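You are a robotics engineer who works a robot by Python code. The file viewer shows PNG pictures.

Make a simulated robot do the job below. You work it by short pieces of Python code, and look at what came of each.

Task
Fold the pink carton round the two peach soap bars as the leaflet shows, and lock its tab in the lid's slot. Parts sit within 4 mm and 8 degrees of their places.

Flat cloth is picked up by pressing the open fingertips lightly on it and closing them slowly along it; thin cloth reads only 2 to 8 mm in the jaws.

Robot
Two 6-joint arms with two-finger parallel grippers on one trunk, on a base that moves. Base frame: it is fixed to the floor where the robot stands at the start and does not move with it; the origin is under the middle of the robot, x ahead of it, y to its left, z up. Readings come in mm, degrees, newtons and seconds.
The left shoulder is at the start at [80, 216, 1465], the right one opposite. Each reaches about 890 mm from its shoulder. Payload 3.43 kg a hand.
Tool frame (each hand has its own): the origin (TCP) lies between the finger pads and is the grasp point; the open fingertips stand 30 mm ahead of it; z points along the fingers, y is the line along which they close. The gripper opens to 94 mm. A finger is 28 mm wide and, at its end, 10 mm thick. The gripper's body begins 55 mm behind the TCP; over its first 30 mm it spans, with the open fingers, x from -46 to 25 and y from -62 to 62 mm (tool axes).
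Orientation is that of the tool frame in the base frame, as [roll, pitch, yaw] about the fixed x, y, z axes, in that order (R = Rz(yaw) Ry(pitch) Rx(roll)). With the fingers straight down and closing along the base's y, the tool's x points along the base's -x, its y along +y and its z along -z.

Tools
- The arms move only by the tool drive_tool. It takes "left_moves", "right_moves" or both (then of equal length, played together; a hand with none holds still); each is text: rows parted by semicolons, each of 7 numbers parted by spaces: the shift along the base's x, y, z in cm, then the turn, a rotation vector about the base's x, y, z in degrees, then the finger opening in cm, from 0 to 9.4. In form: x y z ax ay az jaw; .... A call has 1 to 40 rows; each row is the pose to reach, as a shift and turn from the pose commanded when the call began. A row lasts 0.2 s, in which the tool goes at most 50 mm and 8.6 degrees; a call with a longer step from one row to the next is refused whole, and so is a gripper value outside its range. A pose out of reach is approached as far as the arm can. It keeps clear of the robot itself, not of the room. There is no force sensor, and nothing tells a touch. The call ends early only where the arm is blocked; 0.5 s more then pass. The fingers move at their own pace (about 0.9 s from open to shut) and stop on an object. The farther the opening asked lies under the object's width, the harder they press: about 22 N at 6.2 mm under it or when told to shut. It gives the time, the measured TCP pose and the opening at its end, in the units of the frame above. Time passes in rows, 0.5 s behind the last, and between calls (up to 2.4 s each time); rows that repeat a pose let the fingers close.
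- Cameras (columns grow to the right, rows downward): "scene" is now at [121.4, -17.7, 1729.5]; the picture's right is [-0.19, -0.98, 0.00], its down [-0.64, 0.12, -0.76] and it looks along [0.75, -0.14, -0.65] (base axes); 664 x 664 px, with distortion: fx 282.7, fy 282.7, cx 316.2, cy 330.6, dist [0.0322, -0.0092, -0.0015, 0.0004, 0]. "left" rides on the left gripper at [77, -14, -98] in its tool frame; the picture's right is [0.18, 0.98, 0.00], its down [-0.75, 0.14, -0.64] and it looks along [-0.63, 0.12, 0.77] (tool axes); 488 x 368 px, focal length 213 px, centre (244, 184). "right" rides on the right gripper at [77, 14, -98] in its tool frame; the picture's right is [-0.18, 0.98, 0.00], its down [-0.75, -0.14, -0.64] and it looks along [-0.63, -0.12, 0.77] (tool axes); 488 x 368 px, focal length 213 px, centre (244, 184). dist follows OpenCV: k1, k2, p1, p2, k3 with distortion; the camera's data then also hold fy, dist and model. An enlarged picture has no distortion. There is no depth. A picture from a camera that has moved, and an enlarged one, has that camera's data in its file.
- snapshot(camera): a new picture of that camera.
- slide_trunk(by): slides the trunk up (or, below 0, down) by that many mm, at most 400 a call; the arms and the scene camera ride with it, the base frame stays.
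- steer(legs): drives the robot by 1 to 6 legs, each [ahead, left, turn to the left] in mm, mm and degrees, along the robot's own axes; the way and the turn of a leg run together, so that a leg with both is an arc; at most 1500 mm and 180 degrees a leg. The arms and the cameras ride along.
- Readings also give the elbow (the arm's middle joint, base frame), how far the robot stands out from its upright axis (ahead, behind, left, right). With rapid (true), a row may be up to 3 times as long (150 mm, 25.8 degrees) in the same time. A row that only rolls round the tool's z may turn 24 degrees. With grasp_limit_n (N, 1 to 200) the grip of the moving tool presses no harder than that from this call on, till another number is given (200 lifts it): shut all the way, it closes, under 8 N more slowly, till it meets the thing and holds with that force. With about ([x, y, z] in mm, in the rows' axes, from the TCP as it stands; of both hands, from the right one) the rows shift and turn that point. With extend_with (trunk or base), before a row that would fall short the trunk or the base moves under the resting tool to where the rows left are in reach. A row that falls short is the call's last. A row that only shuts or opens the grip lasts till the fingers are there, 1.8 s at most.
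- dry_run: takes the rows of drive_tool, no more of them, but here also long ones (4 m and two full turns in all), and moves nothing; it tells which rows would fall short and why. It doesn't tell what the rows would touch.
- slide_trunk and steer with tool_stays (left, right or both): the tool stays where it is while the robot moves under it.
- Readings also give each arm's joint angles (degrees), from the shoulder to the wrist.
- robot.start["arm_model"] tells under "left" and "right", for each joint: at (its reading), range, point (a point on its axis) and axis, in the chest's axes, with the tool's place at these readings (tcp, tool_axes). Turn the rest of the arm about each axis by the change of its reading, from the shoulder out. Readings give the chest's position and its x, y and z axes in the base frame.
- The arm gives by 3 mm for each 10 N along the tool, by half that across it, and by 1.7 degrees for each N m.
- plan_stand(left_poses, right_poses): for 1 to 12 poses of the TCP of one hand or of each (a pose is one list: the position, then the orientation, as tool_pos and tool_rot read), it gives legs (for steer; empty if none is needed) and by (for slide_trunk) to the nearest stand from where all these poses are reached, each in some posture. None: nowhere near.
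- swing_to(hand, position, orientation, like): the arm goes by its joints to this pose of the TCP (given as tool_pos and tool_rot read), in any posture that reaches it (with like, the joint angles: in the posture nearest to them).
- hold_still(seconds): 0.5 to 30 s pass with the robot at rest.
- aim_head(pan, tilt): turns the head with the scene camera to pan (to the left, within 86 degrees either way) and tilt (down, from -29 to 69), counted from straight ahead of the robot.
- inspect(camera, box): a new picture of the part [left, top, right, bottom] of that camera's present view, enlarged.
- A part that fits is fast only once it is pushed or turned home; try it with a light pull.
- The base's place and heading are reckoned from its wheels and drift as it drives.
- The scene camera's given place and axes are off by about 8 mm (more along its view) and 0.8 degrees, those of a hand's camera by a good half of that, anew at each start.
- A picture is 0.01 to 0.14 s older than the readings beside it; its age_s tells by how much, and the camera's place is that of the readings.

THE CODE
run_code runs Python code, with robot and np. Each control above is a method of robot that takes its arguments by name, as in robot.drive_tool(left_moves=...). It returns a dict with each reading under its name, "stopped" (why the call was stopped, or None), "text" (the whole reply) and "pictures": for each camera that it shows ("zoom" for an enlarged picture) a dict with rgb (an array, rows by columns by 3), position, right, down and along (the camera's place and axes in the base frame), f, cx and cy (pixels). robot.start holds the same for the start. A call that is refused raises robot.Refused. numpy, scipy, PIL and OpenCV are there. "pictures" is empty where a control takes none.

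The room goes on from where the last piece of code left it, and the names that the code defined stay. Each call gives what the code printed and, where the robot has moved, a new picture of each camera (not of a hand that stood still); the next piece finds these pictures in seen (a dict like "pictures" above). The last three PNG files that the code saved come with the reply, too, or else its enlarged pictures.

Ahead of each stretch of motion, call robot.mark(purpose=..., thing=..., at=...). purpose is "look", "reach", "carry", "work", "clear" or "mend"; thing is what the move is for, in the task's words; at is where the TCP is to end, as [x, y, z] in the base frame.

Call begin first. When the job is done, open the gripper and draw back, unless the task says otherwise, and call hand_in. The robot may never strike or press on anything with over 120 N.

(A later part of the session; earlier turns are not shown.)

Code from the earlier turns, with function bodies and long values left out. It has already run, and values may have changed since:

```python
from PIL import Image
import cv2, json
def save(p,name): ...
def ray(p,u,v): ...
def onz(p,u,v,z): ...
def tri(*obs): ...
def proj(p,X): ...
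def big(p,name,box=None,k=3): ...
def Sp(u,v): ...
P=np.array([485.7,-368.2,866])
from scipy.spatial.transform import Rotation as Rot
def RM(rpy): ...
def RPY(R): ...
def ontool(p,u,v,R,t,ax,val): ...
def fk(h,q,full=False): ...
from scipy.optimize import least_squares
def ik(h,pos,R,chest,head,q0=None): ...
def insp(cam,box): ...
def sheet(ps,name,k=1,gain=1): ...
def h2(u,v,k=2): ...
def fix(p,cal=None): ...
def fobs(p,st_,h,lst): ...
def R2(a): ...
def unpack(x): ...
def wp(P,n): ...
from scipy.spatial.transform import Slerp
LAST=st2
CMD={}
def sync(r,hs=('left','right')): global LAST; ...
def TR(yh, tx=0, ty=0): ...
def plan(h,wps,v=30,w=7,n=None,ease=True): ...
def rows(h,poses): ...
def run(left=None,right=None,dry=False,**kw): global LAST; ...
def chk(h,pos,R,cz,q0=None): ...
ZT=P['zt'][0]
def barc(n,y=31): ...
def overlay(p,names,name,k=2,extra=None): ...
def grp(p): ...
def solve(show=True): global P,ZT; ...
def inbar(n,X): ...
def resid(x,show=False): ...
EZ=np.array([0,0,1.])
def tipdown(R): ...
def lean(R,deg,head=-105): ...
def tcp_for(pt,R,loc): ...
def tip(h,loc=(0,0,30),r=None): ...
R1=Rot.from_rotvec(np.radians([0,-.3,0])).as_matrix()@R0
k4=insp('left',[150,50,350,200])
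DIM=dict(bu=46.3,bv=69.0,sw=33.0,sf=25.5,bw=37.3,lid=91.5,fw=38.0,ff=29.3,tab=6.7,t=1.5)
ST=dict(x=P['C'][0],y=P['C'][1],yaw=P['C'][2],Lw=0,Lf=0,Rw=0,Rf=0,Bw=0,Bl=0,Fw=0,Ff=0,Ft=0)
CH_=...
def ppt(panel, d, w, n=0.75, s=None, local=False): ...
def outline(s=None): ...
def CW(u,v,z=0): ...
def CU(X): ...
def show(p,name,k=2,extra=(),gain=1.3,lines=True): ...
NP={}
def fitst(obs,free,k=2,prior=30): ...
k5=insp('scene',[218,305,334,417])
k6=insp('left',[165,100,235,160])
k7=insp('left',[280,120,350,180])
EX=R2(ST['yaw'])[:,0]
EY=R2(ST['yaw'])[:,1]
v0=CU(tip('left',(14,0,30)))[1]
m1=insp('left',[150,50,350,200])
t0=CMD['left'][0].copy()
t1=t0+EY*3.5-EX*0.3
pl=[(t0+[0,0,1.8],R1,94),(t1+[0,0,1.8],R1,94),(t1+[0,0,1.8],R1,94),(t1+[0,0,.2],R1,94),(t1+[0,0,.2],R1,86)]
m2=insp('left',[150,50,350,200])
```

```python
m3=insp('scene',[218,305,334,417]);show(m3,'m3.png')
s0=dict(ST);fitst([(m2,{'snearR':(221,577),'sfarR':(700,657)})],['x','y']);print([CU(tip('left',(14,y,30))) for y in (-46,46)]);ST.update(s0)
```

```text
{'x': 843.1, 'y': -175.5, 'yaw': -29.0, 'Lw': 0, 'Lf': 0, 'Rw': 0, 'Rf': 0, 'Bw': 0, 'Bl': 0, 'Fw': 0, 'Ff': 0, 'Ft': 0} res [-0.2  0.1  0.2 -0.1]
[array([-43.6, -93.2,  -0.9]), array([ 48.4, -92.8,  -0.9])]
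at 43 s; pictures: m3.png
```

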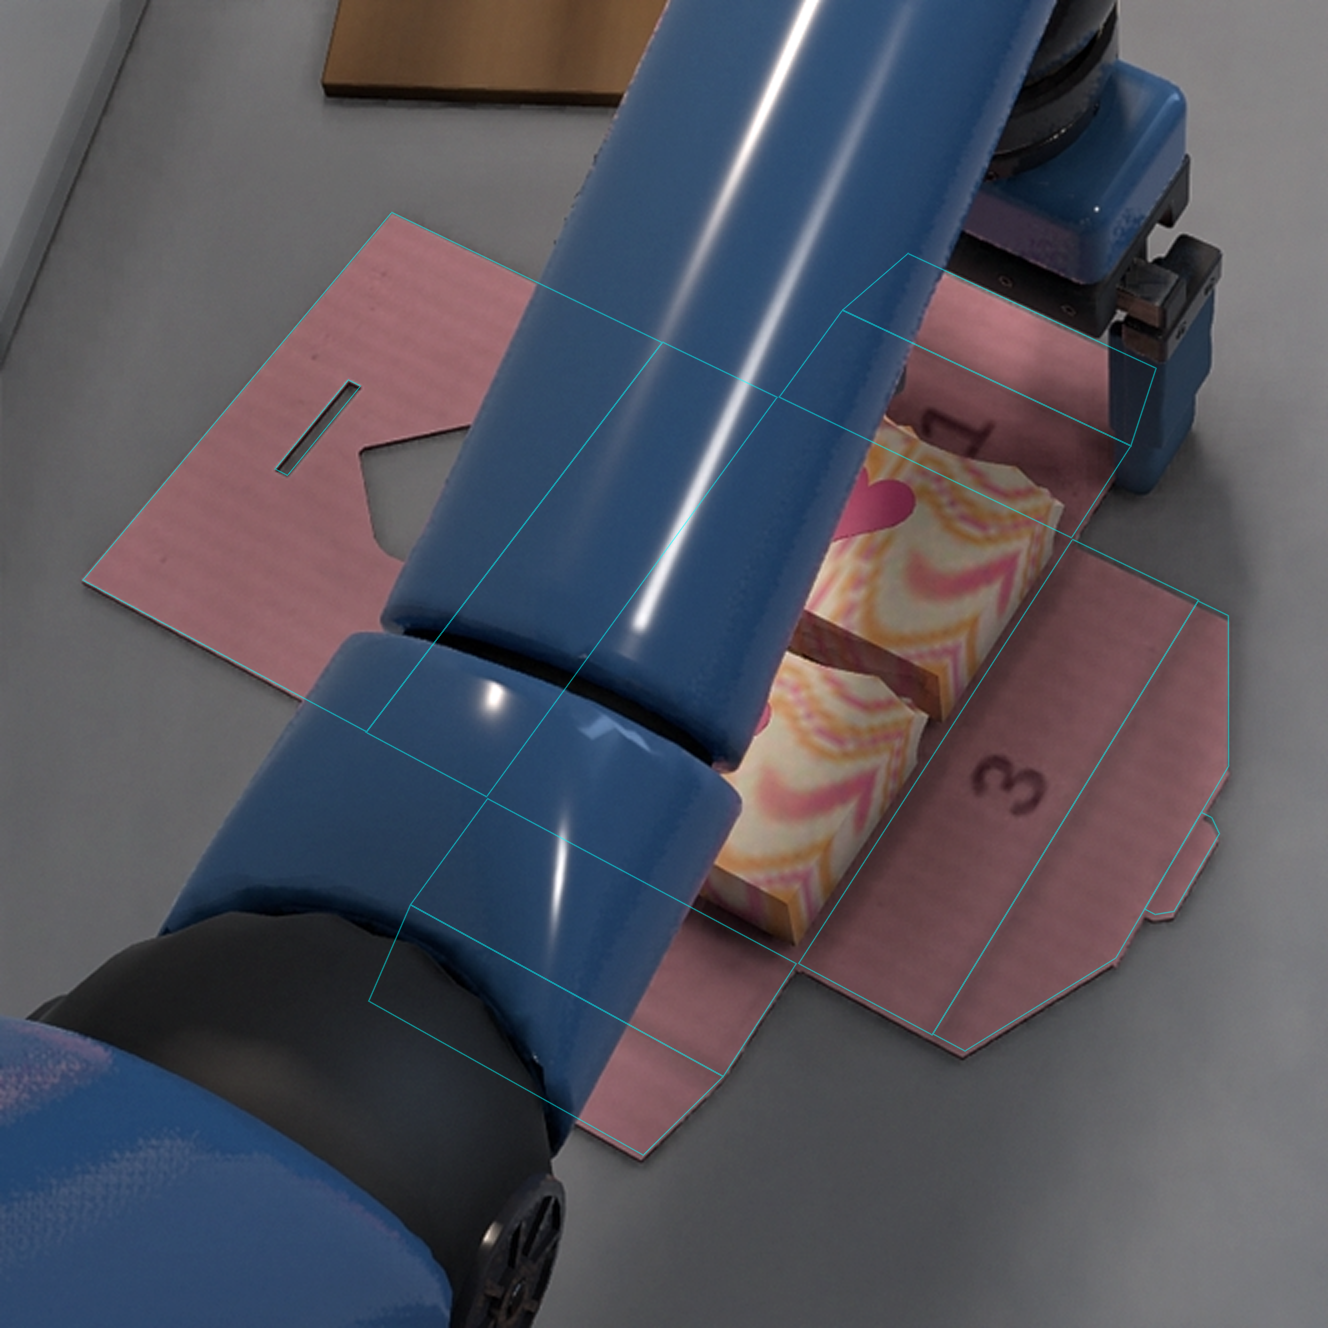

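```python
def rot(ax,deg): return Rot.from_rotvec(np.radians(deg)*np.array(ax,float)).as_matrix()
pc,Rc,_=CMD['left'];pc=pc+[0,0,2.3];piv=pc+Rc@np.array([38,0,29.3])
robot.mark(purpose='work',thing='far side wall of the pink carton',at=(piv+rot(-EX,45)@(pc-piv)).round().tolist())
pl=[(piv+rot(-EX,a)@(pc-piv),rot(-EX,a)@Rc,86) for a in (2,6,12,19,26,33,40,45)]
r=run(left=pl,dry=True)
if 'every row' in r['text']:
    r=run(left=pl)
    ST['Rw']=45
    n1=insp('left',[130,40,370,220]);show(n1,'n1.png');n2=insp('scene',[255,305,335,385]);show(n2,'n2.png')
```

```text
8 rows: every row is in reach
8 rows t 44.8 stopped None chest z 1374.9
left [808.5, -240.7, 908.6] err [ 0.8  0.8 -0.9] rot err [-0.1  0.1  0.1] open 90.9 q [-4.4, -4.3, 0.0, 108.0, 10.1, -58.7, -13.9]
["left joints allow a turn about the tool's z of: [150.0, -180.0]"]
at 45 s; pictures: scene, left, n1.png, n2.png
```

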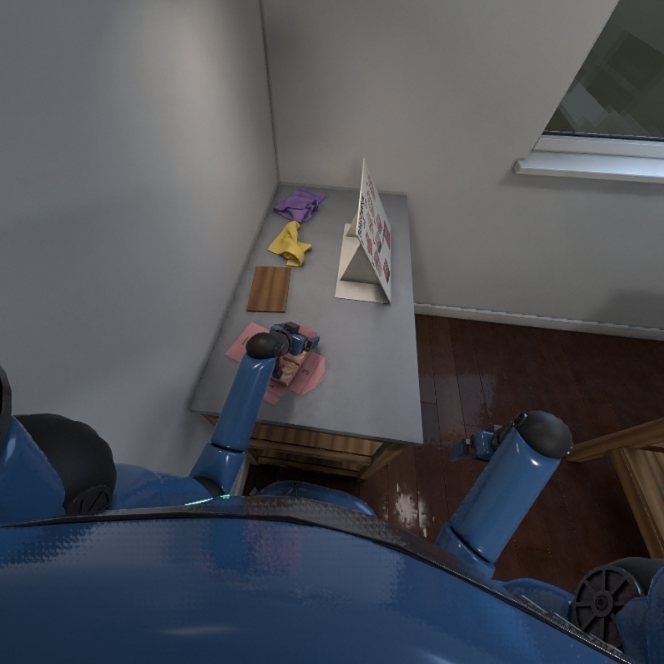

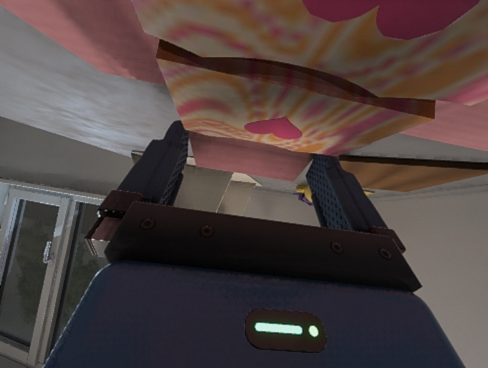

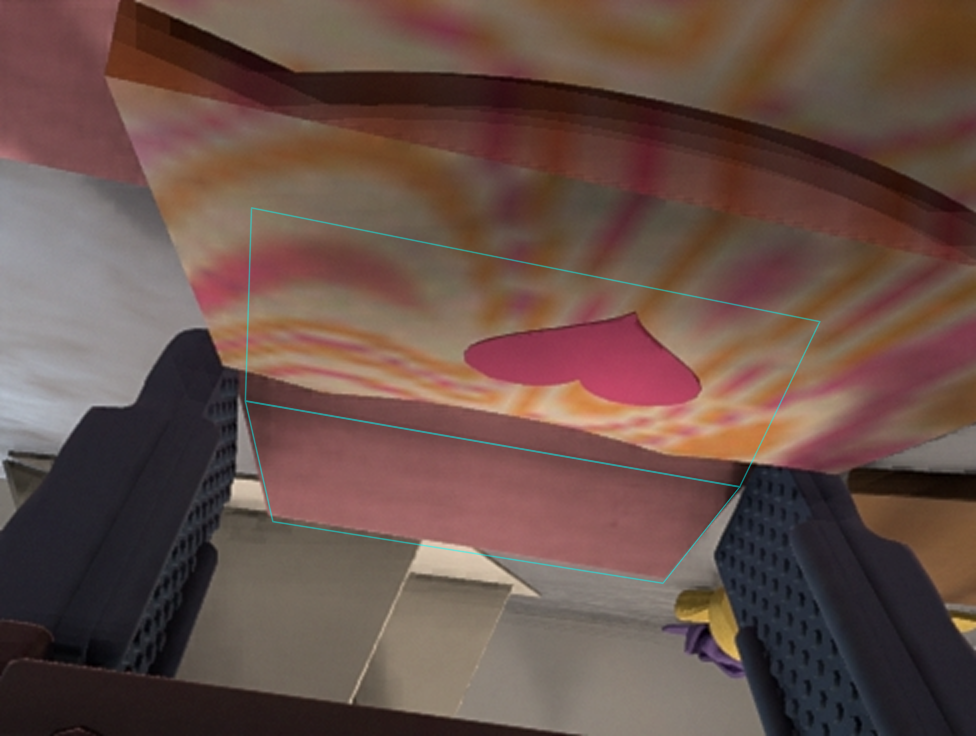

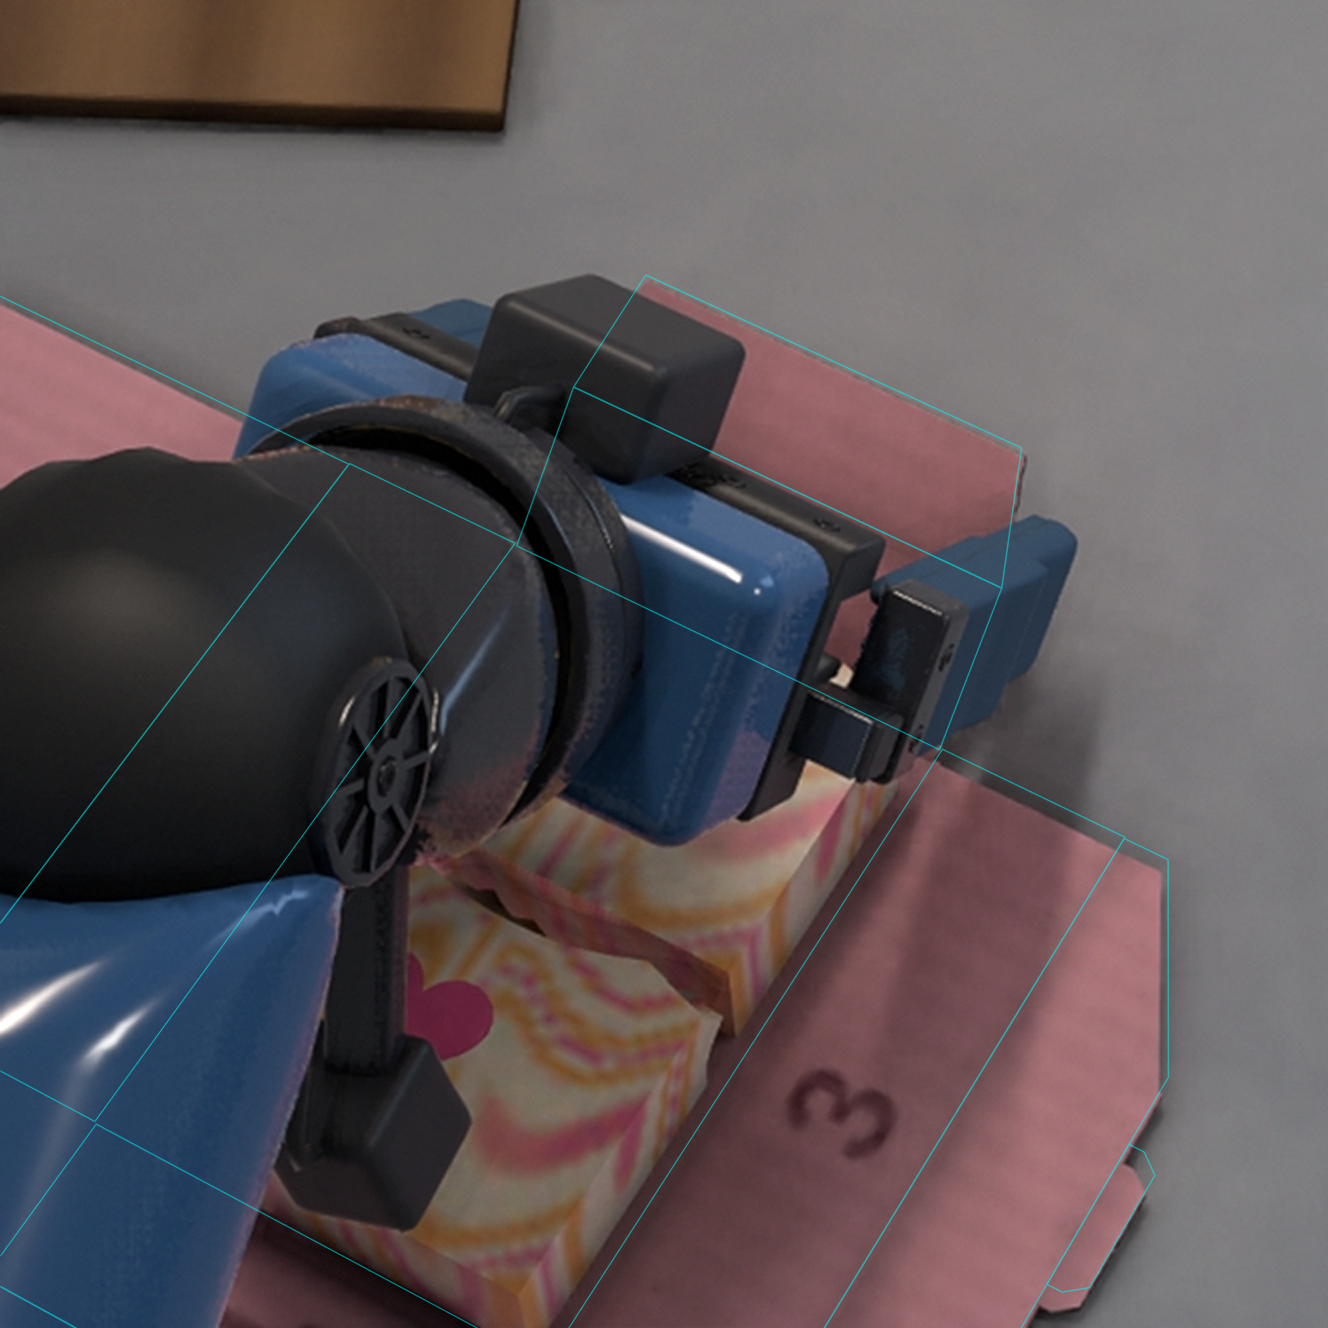

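```python
fitst([(n2,{'f2R':(1161,873),'f3R':(1161,1094),'tab2R':(1147,1193),'tab2L':(1082,1307),'bNR':(931,762)})],['x','y'])
pc,Rc,_=CMD['left']
err=np.array(LAST['left_tool_pos'])-pc
R2g=TR(ST['yaw'],ty=8)
tg=tcp_for(CW(0,-80,9),R2g,(14,0,30));tg+=EX*((pc-tg)@EX)-np.array([0,0,-1.0])
c0=pc+Rc@np.array([10,0,29]);loc=np.array([10,0,29.]);c1=tg+R2g@loc
sl=Slerp([0,1],Rot.from_matrix([Rc,R2g]))
pl=[(pc,Rc,94)]+[(c0+(c1-c0)*a-sl(a).as_matrix()@loc,sl(a).as_matrix(),94) for a in (.06,.2,.35,.5,.65,.8,.93,1)]
r=run(left=pl,dry=True)
if 'every row' in r['text']:
    r=run(left=pl)
    o1=insp('left',[130,60,370,240]);show(o1,'o1.png');o2=insp('scene',[255,305,335,385]);show(o2,'o2.png')
```

```text
{'x': 844.5, 'y': -175.9, 'yaw': -29.0, 'Lw': 0, 'Lf': 0, 'Rw': 45, 'Rf': 0, 'Bw': 0, 'Bl': 0, 'Fw': 0, 'Ff': 0, 'Ft': 0} res [-0.2  0.4 -0.2 -0.1 -0.1 -0.2 -0.2 -0.3  0.8  0.2]
9 rows: every row is in reach
9 rows t 47.1 stopped None chest z 1374.9
left [796.3, -259.6, 897.6] err [-0.3  1.8 -1.7] rot err [-0.2 -0.2  0.1] open 93.7 q [-9.2, 28.3, 0.0, 73.1, -1.4, -109.3, -7.8]
["left joints allow a turn about the tool's z of: [160.0, -180.0]"]
at 47 s; pictures: scene, left, o1.png, o2.png
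```

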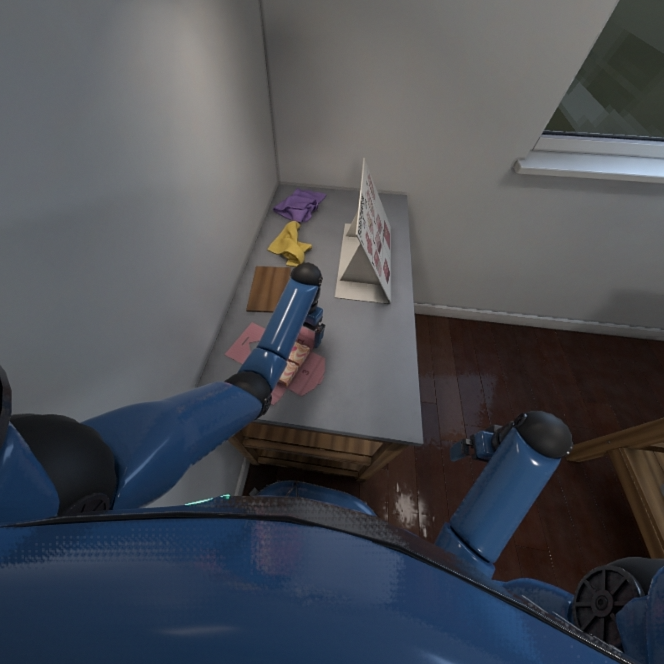

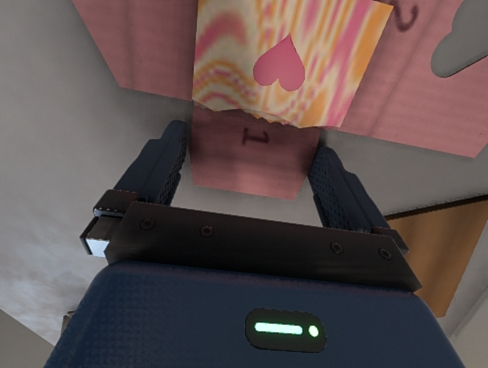

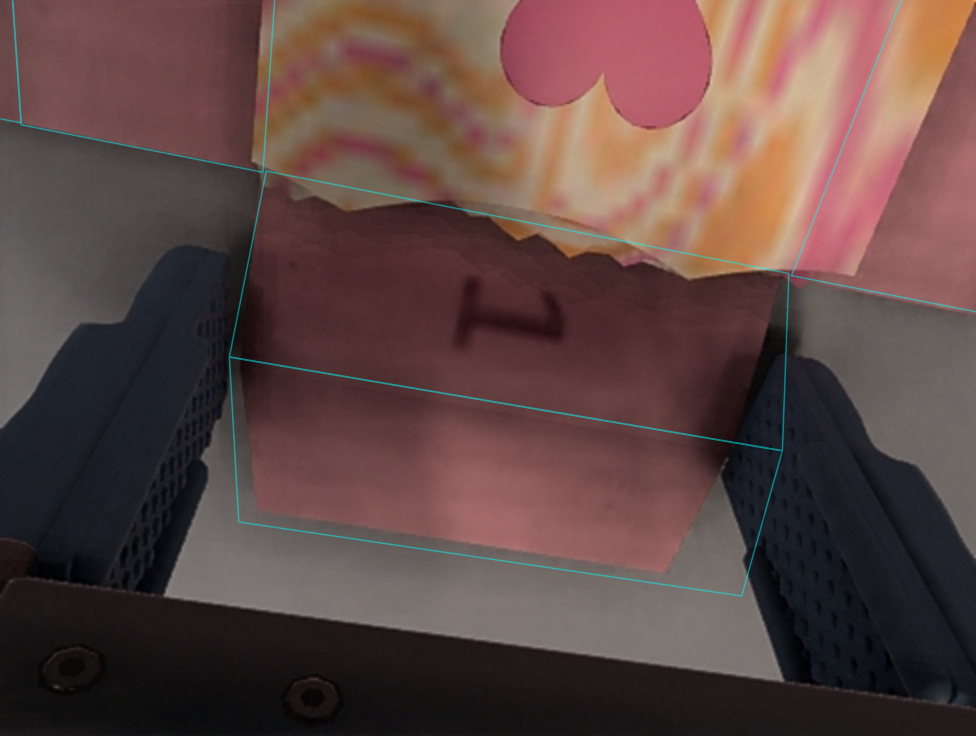

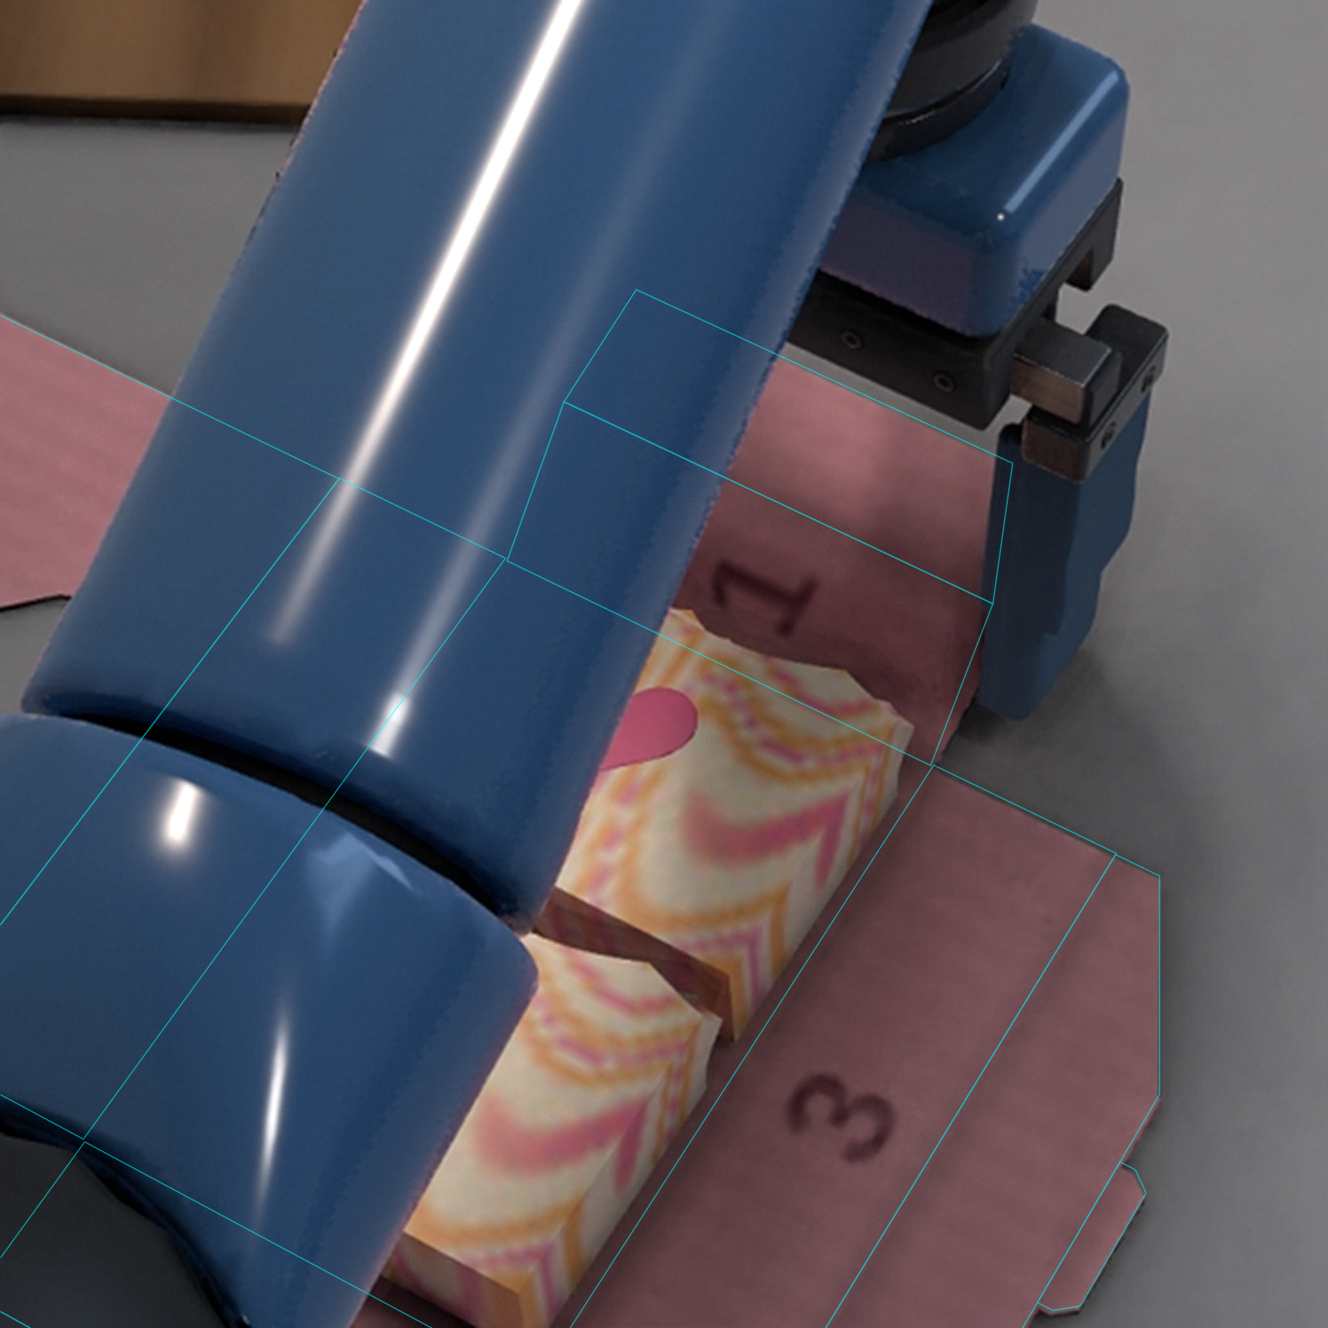

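```python
fitst([(o1,{'snearR':(258,511),'sfarR':(665,571),'shnearR':(240,360)})],['Rw'])
show(o1,'o1.png');show(o2,'o2.png');print(CU(tip('left',(14,0,30))),CU(tip('left',(-14,0,30))))
```

```text
{'x': 844.5, 'y': -175.9, 'yaw': -29.0, 'Lw': 0, 'Lf': 0, 'Rw': 12.5, 'Rf': 0, 'Bw': 0, 'Bl': 0, 'Fw': 0, 'Ff': 0, 'Ft': 0} res [ 1.1 -0.3  1.  -0.2  0.9  1.9]
[ -1.5 -78.6   8.3] [  -1.4 -106.4    4.4]
at 47 s; pictures: o1.png, o2.png
```

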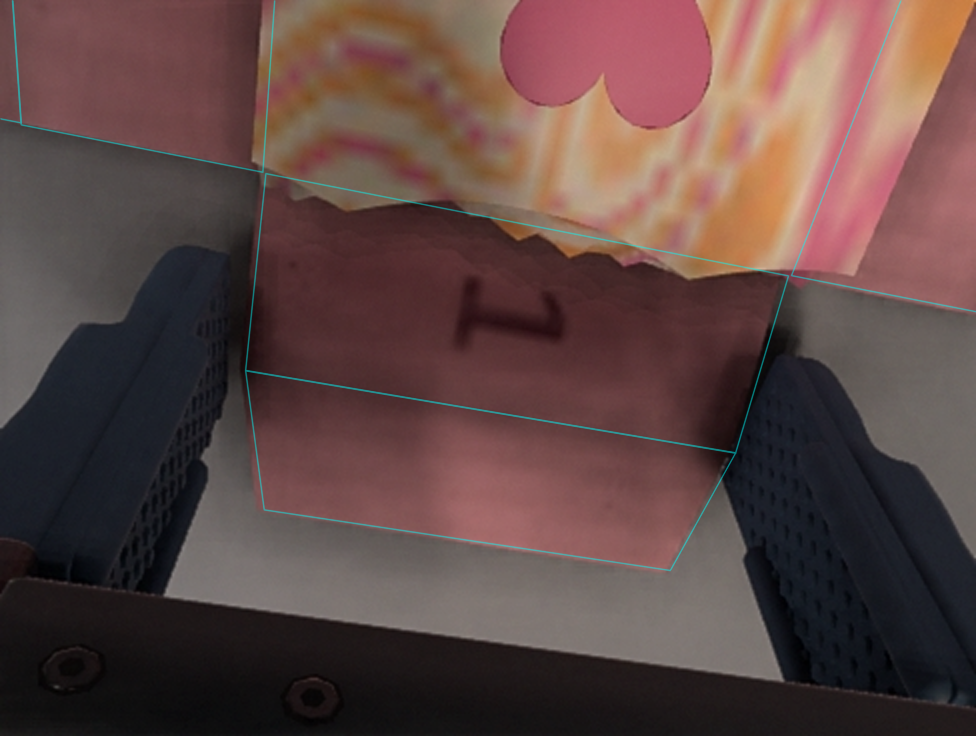

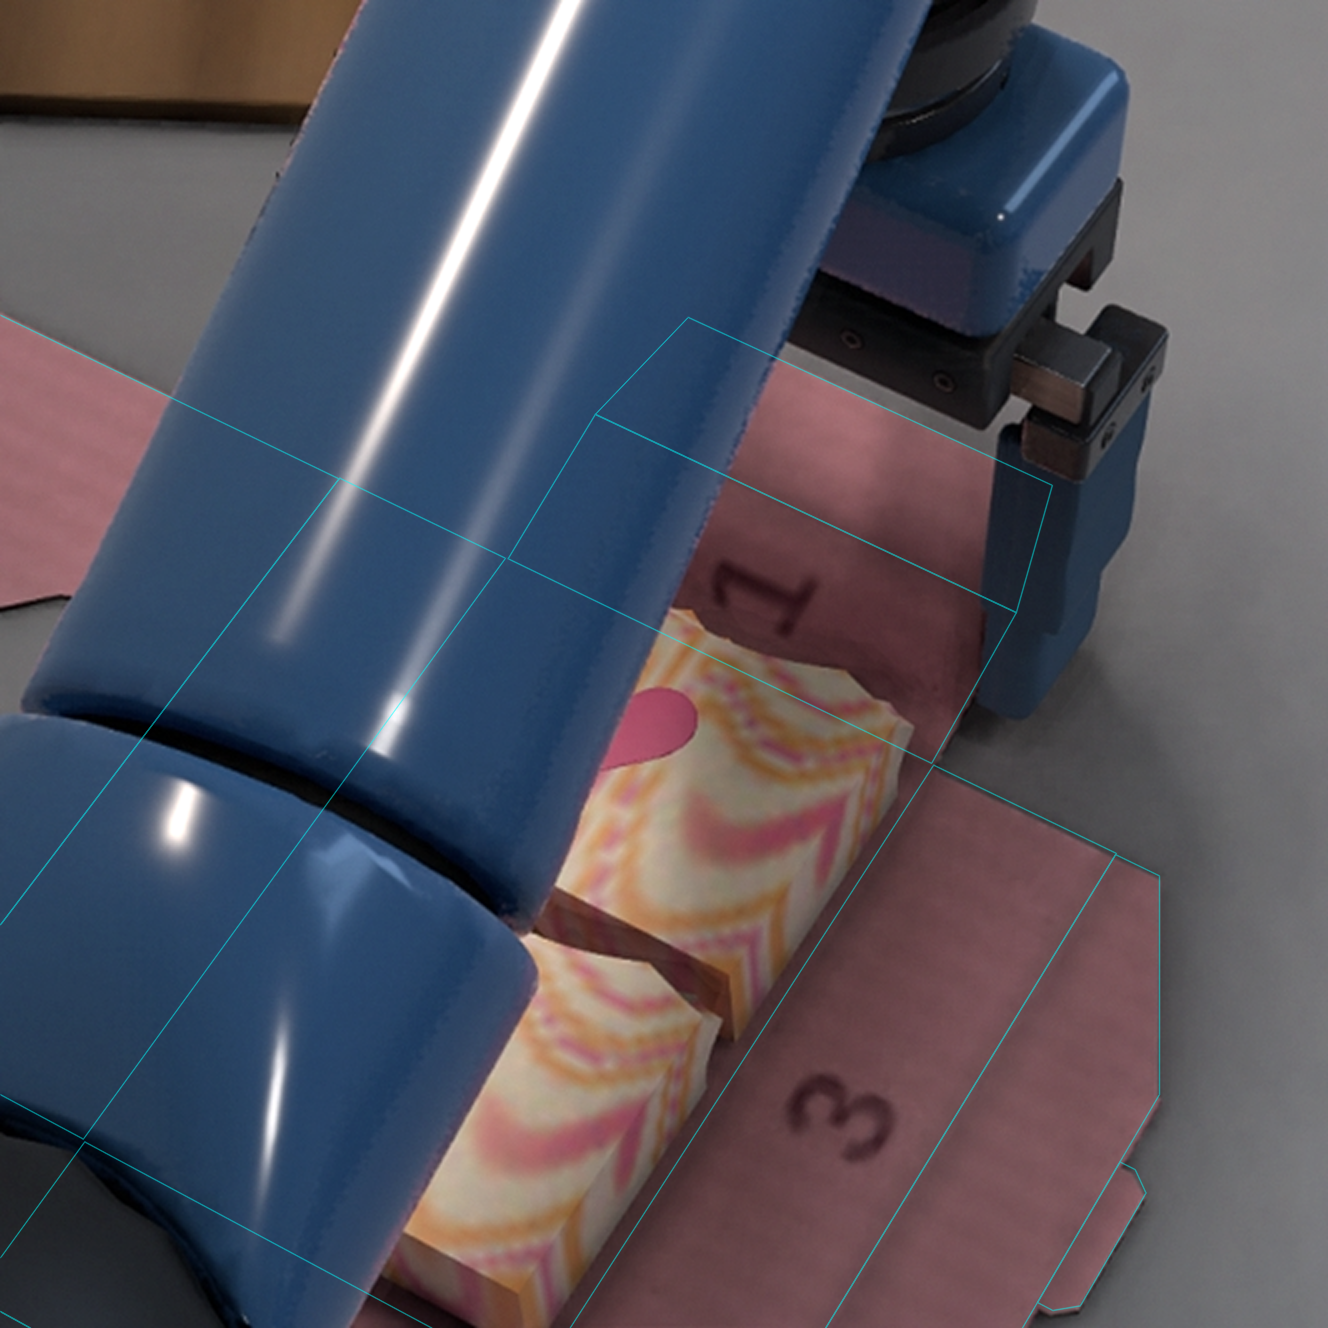

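```python
pc,Rc,_=CMD['left'];pc=pc+0.7*EX-[0,0,0.8]
r=run(left=[(pc,Rc,94),(pc,Rc,88.3)])
dpm=np.array(r['left_tool_pos'])-pc;print(dpm)
piv=CW(0,-69,.75)-np.array([0.3,1.0,-1.5])
cpt=piv+30*(-EY*np.cos(np.radians(13))+EZ*np.sin(np.radians(13)));locc=Rc.T@(cpt-pc);print(locc)
pl=[]
for a,b in ((3,3),(10,10),(18,18),(26,26),(34,34),(42,42),(50,49),(58,53),(66,54),(72,54),(77,54)):
    Rn=rot(-EX,b)@Rc;pl.append((piv+rot(-EX,a)@(cpt-piv)-Rn@locc,Rn,88.3))
r=run(left=pl,dry=True)
if 'every row' in r['text']:
    r=run(left=pl)
    ST['Rw']=90
    n1=insp('left',[130,40,370,220]);show(n1,'n1.png');n2=insp('scene',[255,305,335,385]);show(n2,'n2.png')
```

```text
2 rows t 48.4 stopped None chest z 1374.9
left [796.9, -261.1, 896.2] err [-0.3  0.6 -2.3] rot err [-0.1 -0.2  0.1] open 91.2 q [-9.0, 28.5, 0.0, 72.8, -1.3, -109.1, -8.0]
["left joints allow a turn about the tool's z of: [160.0, -180.0]"]
[-0.3  0.6 -2.3]
[-5.1 -0.  27.5]
11 rows: every row is in reach
11 rows t 51.1 stopped None chest z 1374.9
left [823.2, -218.1, 909.1] err [ 1.1 -1.3 -0.1] rot err [0.  0.1 0.1] open 91.2 q [-2.7, -8.5, 0.0, 112.0, 11.9, -59.0, -16.0]
["left joints allow a turn about the tool's z of: [150.0, -180.0]"]
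at 51 s; pictures: scene, left, n1.png, n2.png
```

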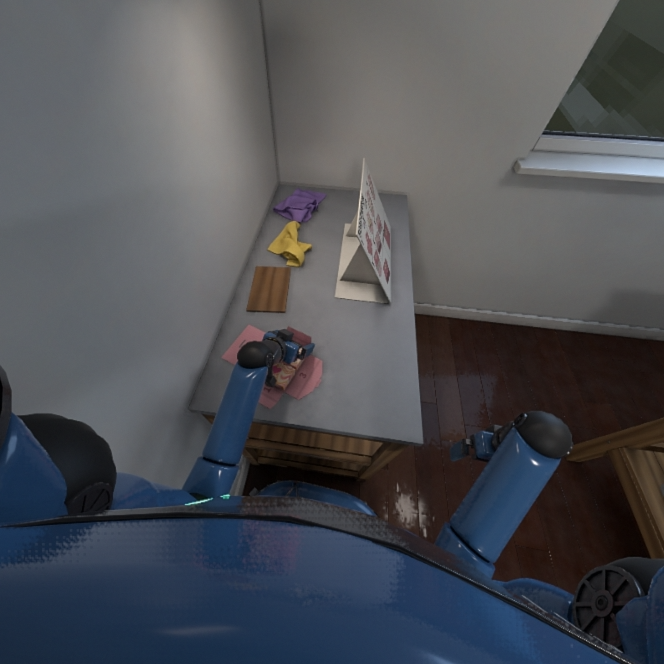

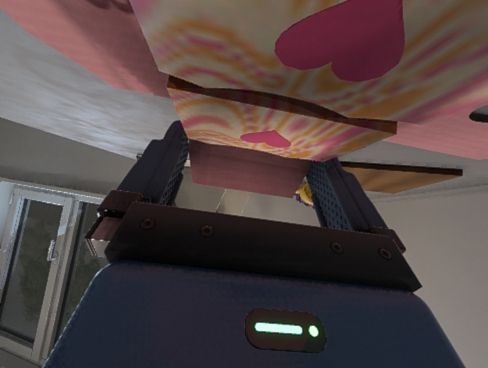

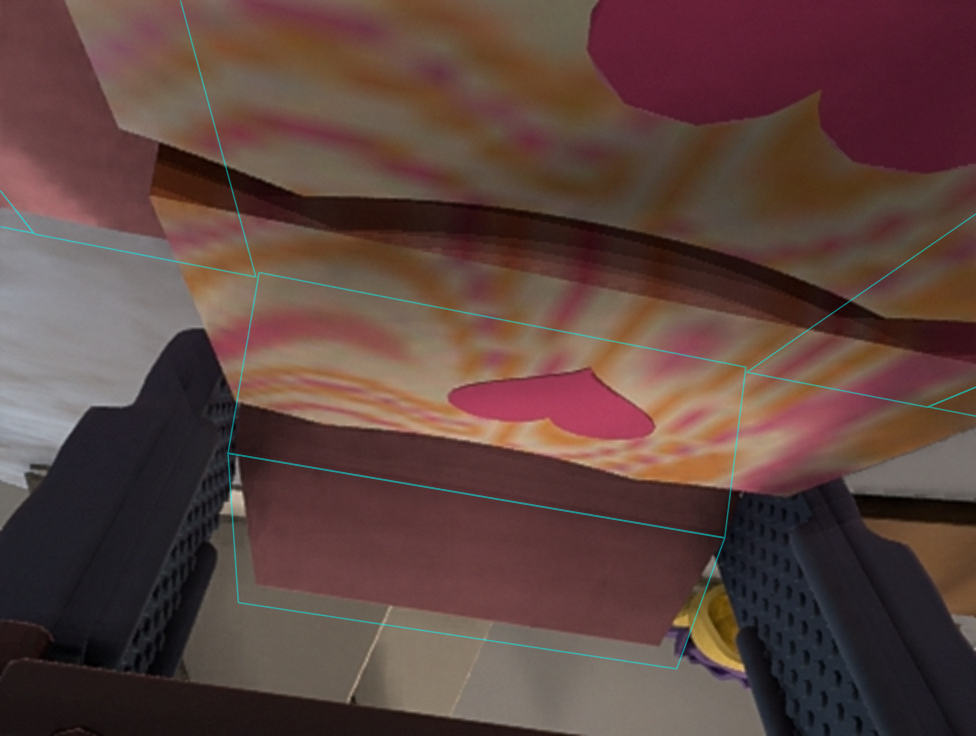

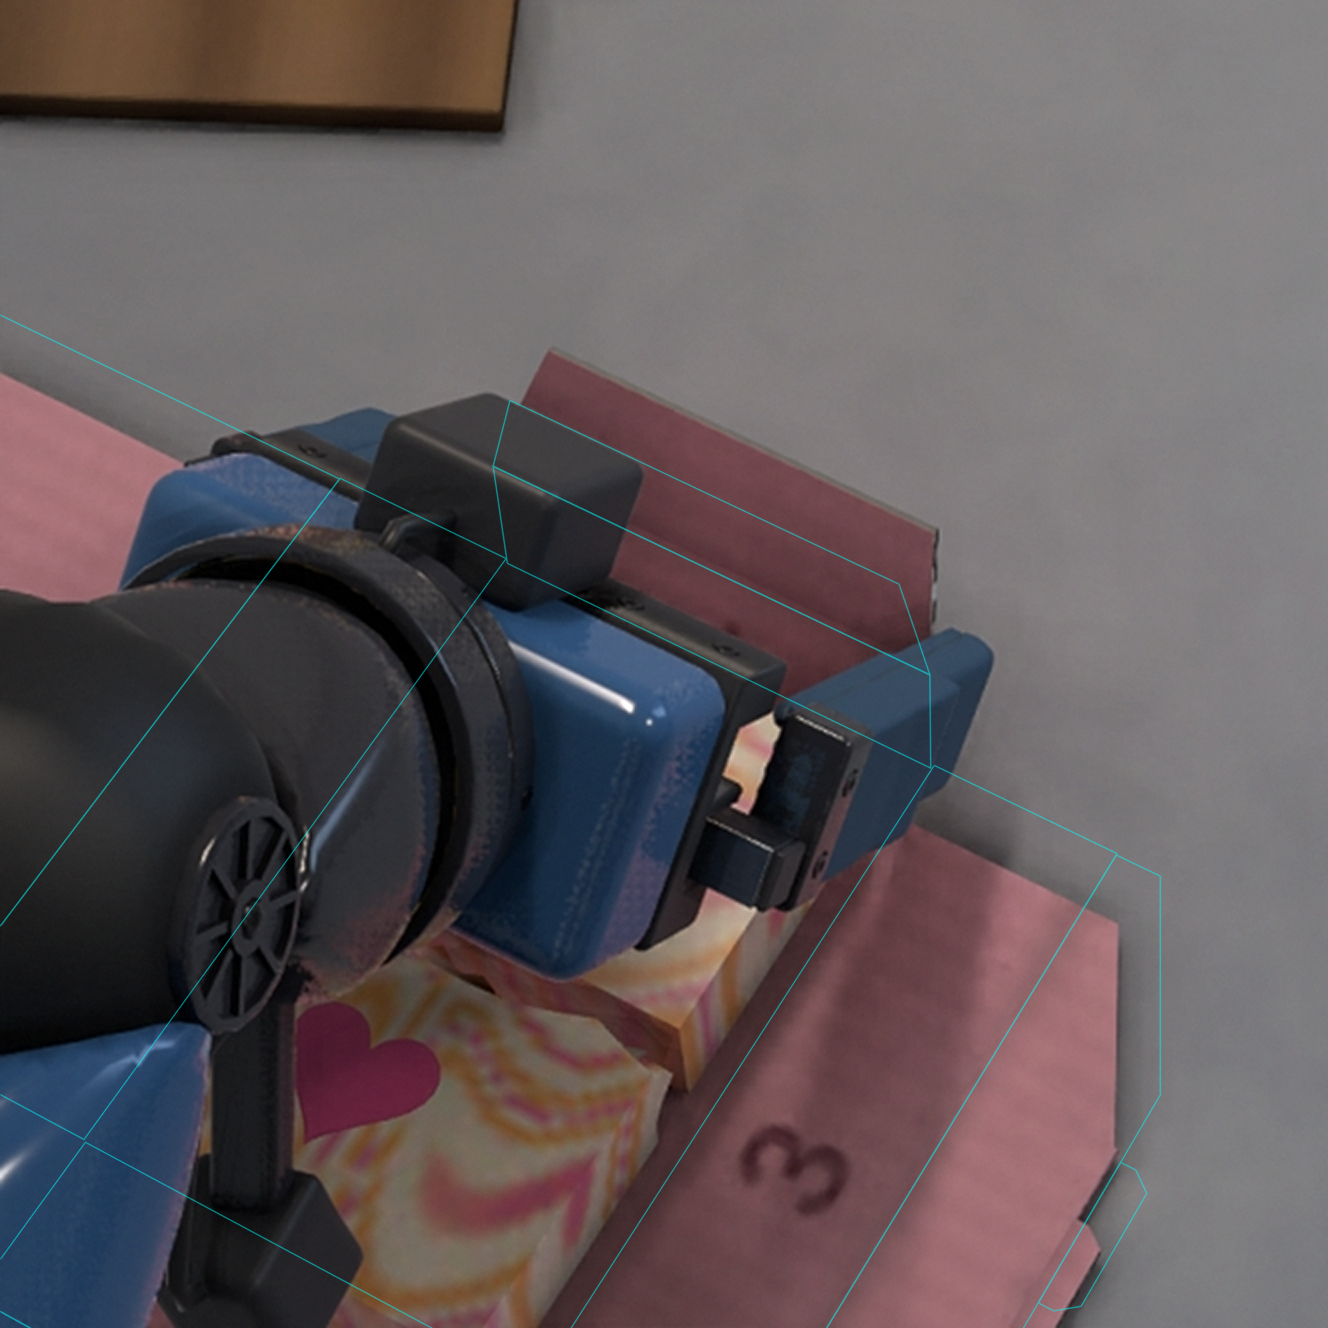

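```python
n3=insp('scene',[215,310,335,420])
fitst([(n2,{'f2R':(1118,925),'f3R':(1114,1150),'tab2R':(1099,1248),'sfarR':(551,352),'snearR':(933,534)}),(n1,{'snearR':(256,582),'sfarR':(659,644)})],['x','y','yaw','Rw'])
show(n3,'n3.png')
```

```text
{'x': 852.2, 'y': -168.1, 'yaw': -30.1, 'Lw': 0, 'Lf': 0, 'Rw': 64.9, 'Rf': 0, 'Bw': 0, 'Bl': 0, 'Fw': 0, 'Ff': 0, 'Ft': 0} res [ 0.3 -0.  -0.1 -0.6 -0.3 -0.4  0.1  0.2 -0.3  1.   0.4 -0.5 -0.4 -0.6]
at 51 s; pictures: n3.png
```

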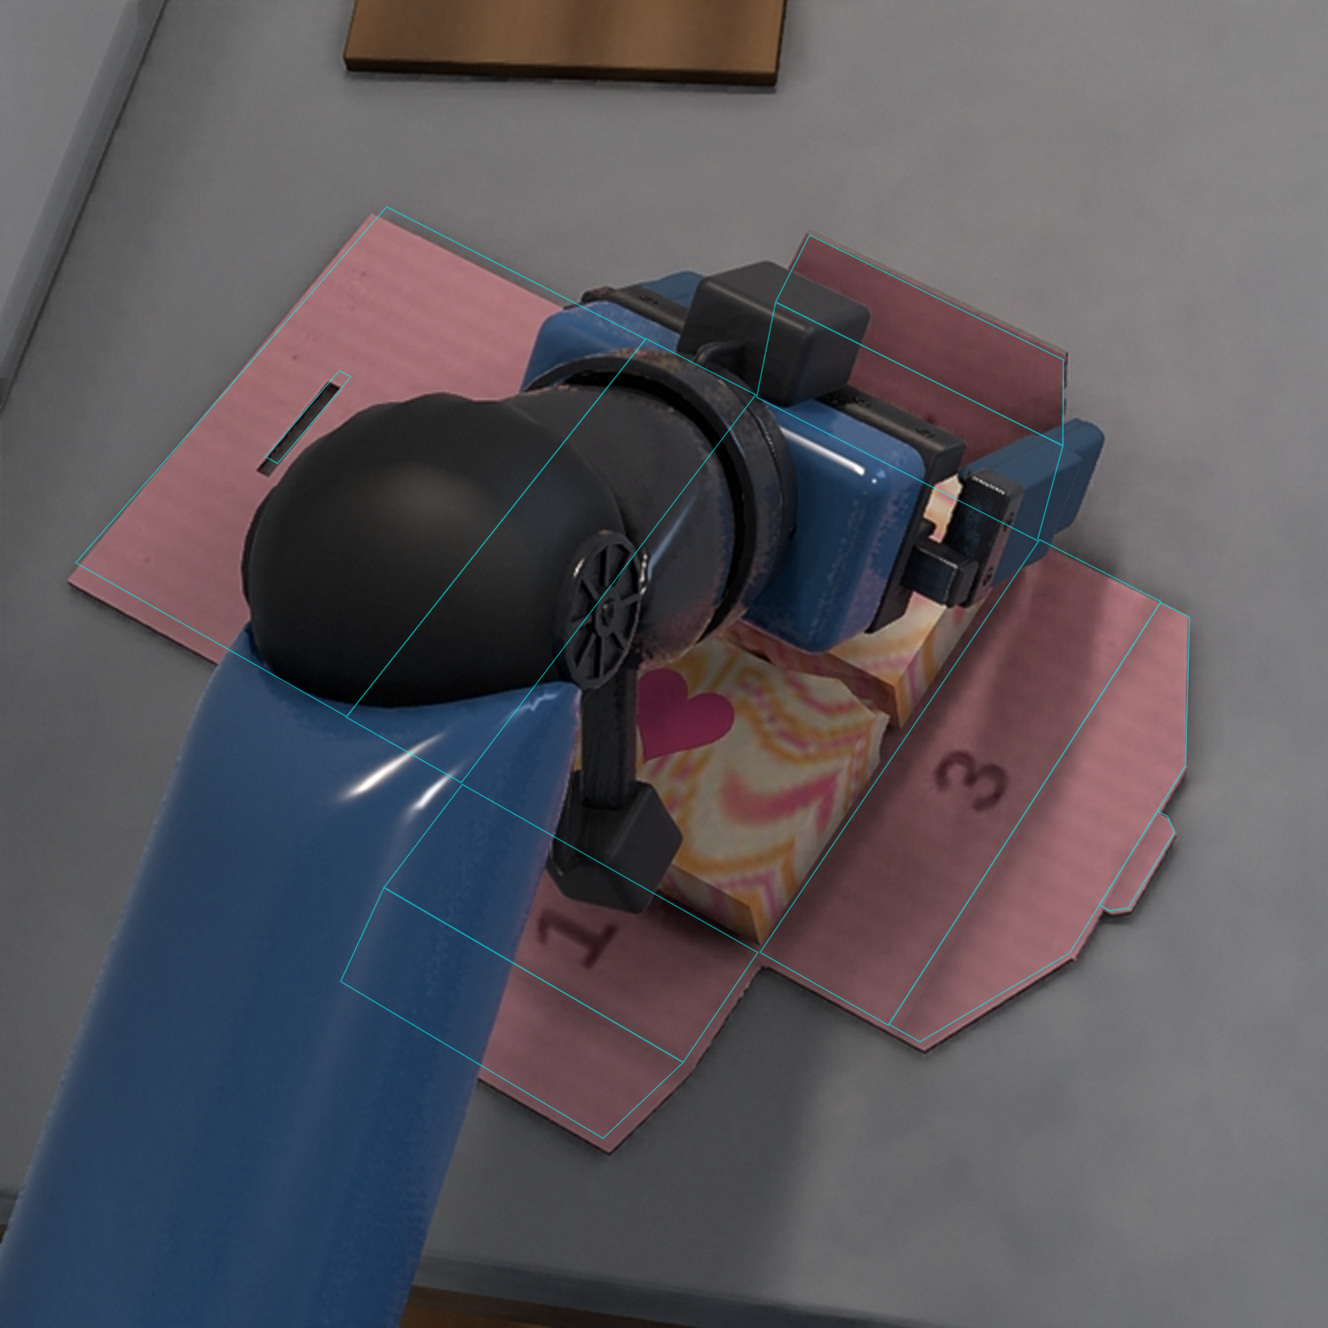

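```python
pc,Rc,_=CMD['left'];t=pc-[0,0,3.2]
r=run(left=[(t,Rc,88.3),(t,Rc,88.3),(t,Rc,94)])
n1=insp('left',[130,40,370,220]);show(n1,'n1.png');n3=insp('scene',[215,310,335,420]);show(n3,'n3.png')
```

```text
3 rows t 52.1 stopped None chest z 1374.9
left [823.4, -217.7, 905.8] err [ 1.3 -0.9 -0.2] rot err [-0.   0.2  0. ] open 94.2 q [-2.7, -8.5, 0.0, 111.6, 12.0, -58.4, -16.1]
["left joints allow a turn about the tool's z of: [150.0, -180.0]"]
at 52 s; pictures: scene, n1.png, n3.png
```

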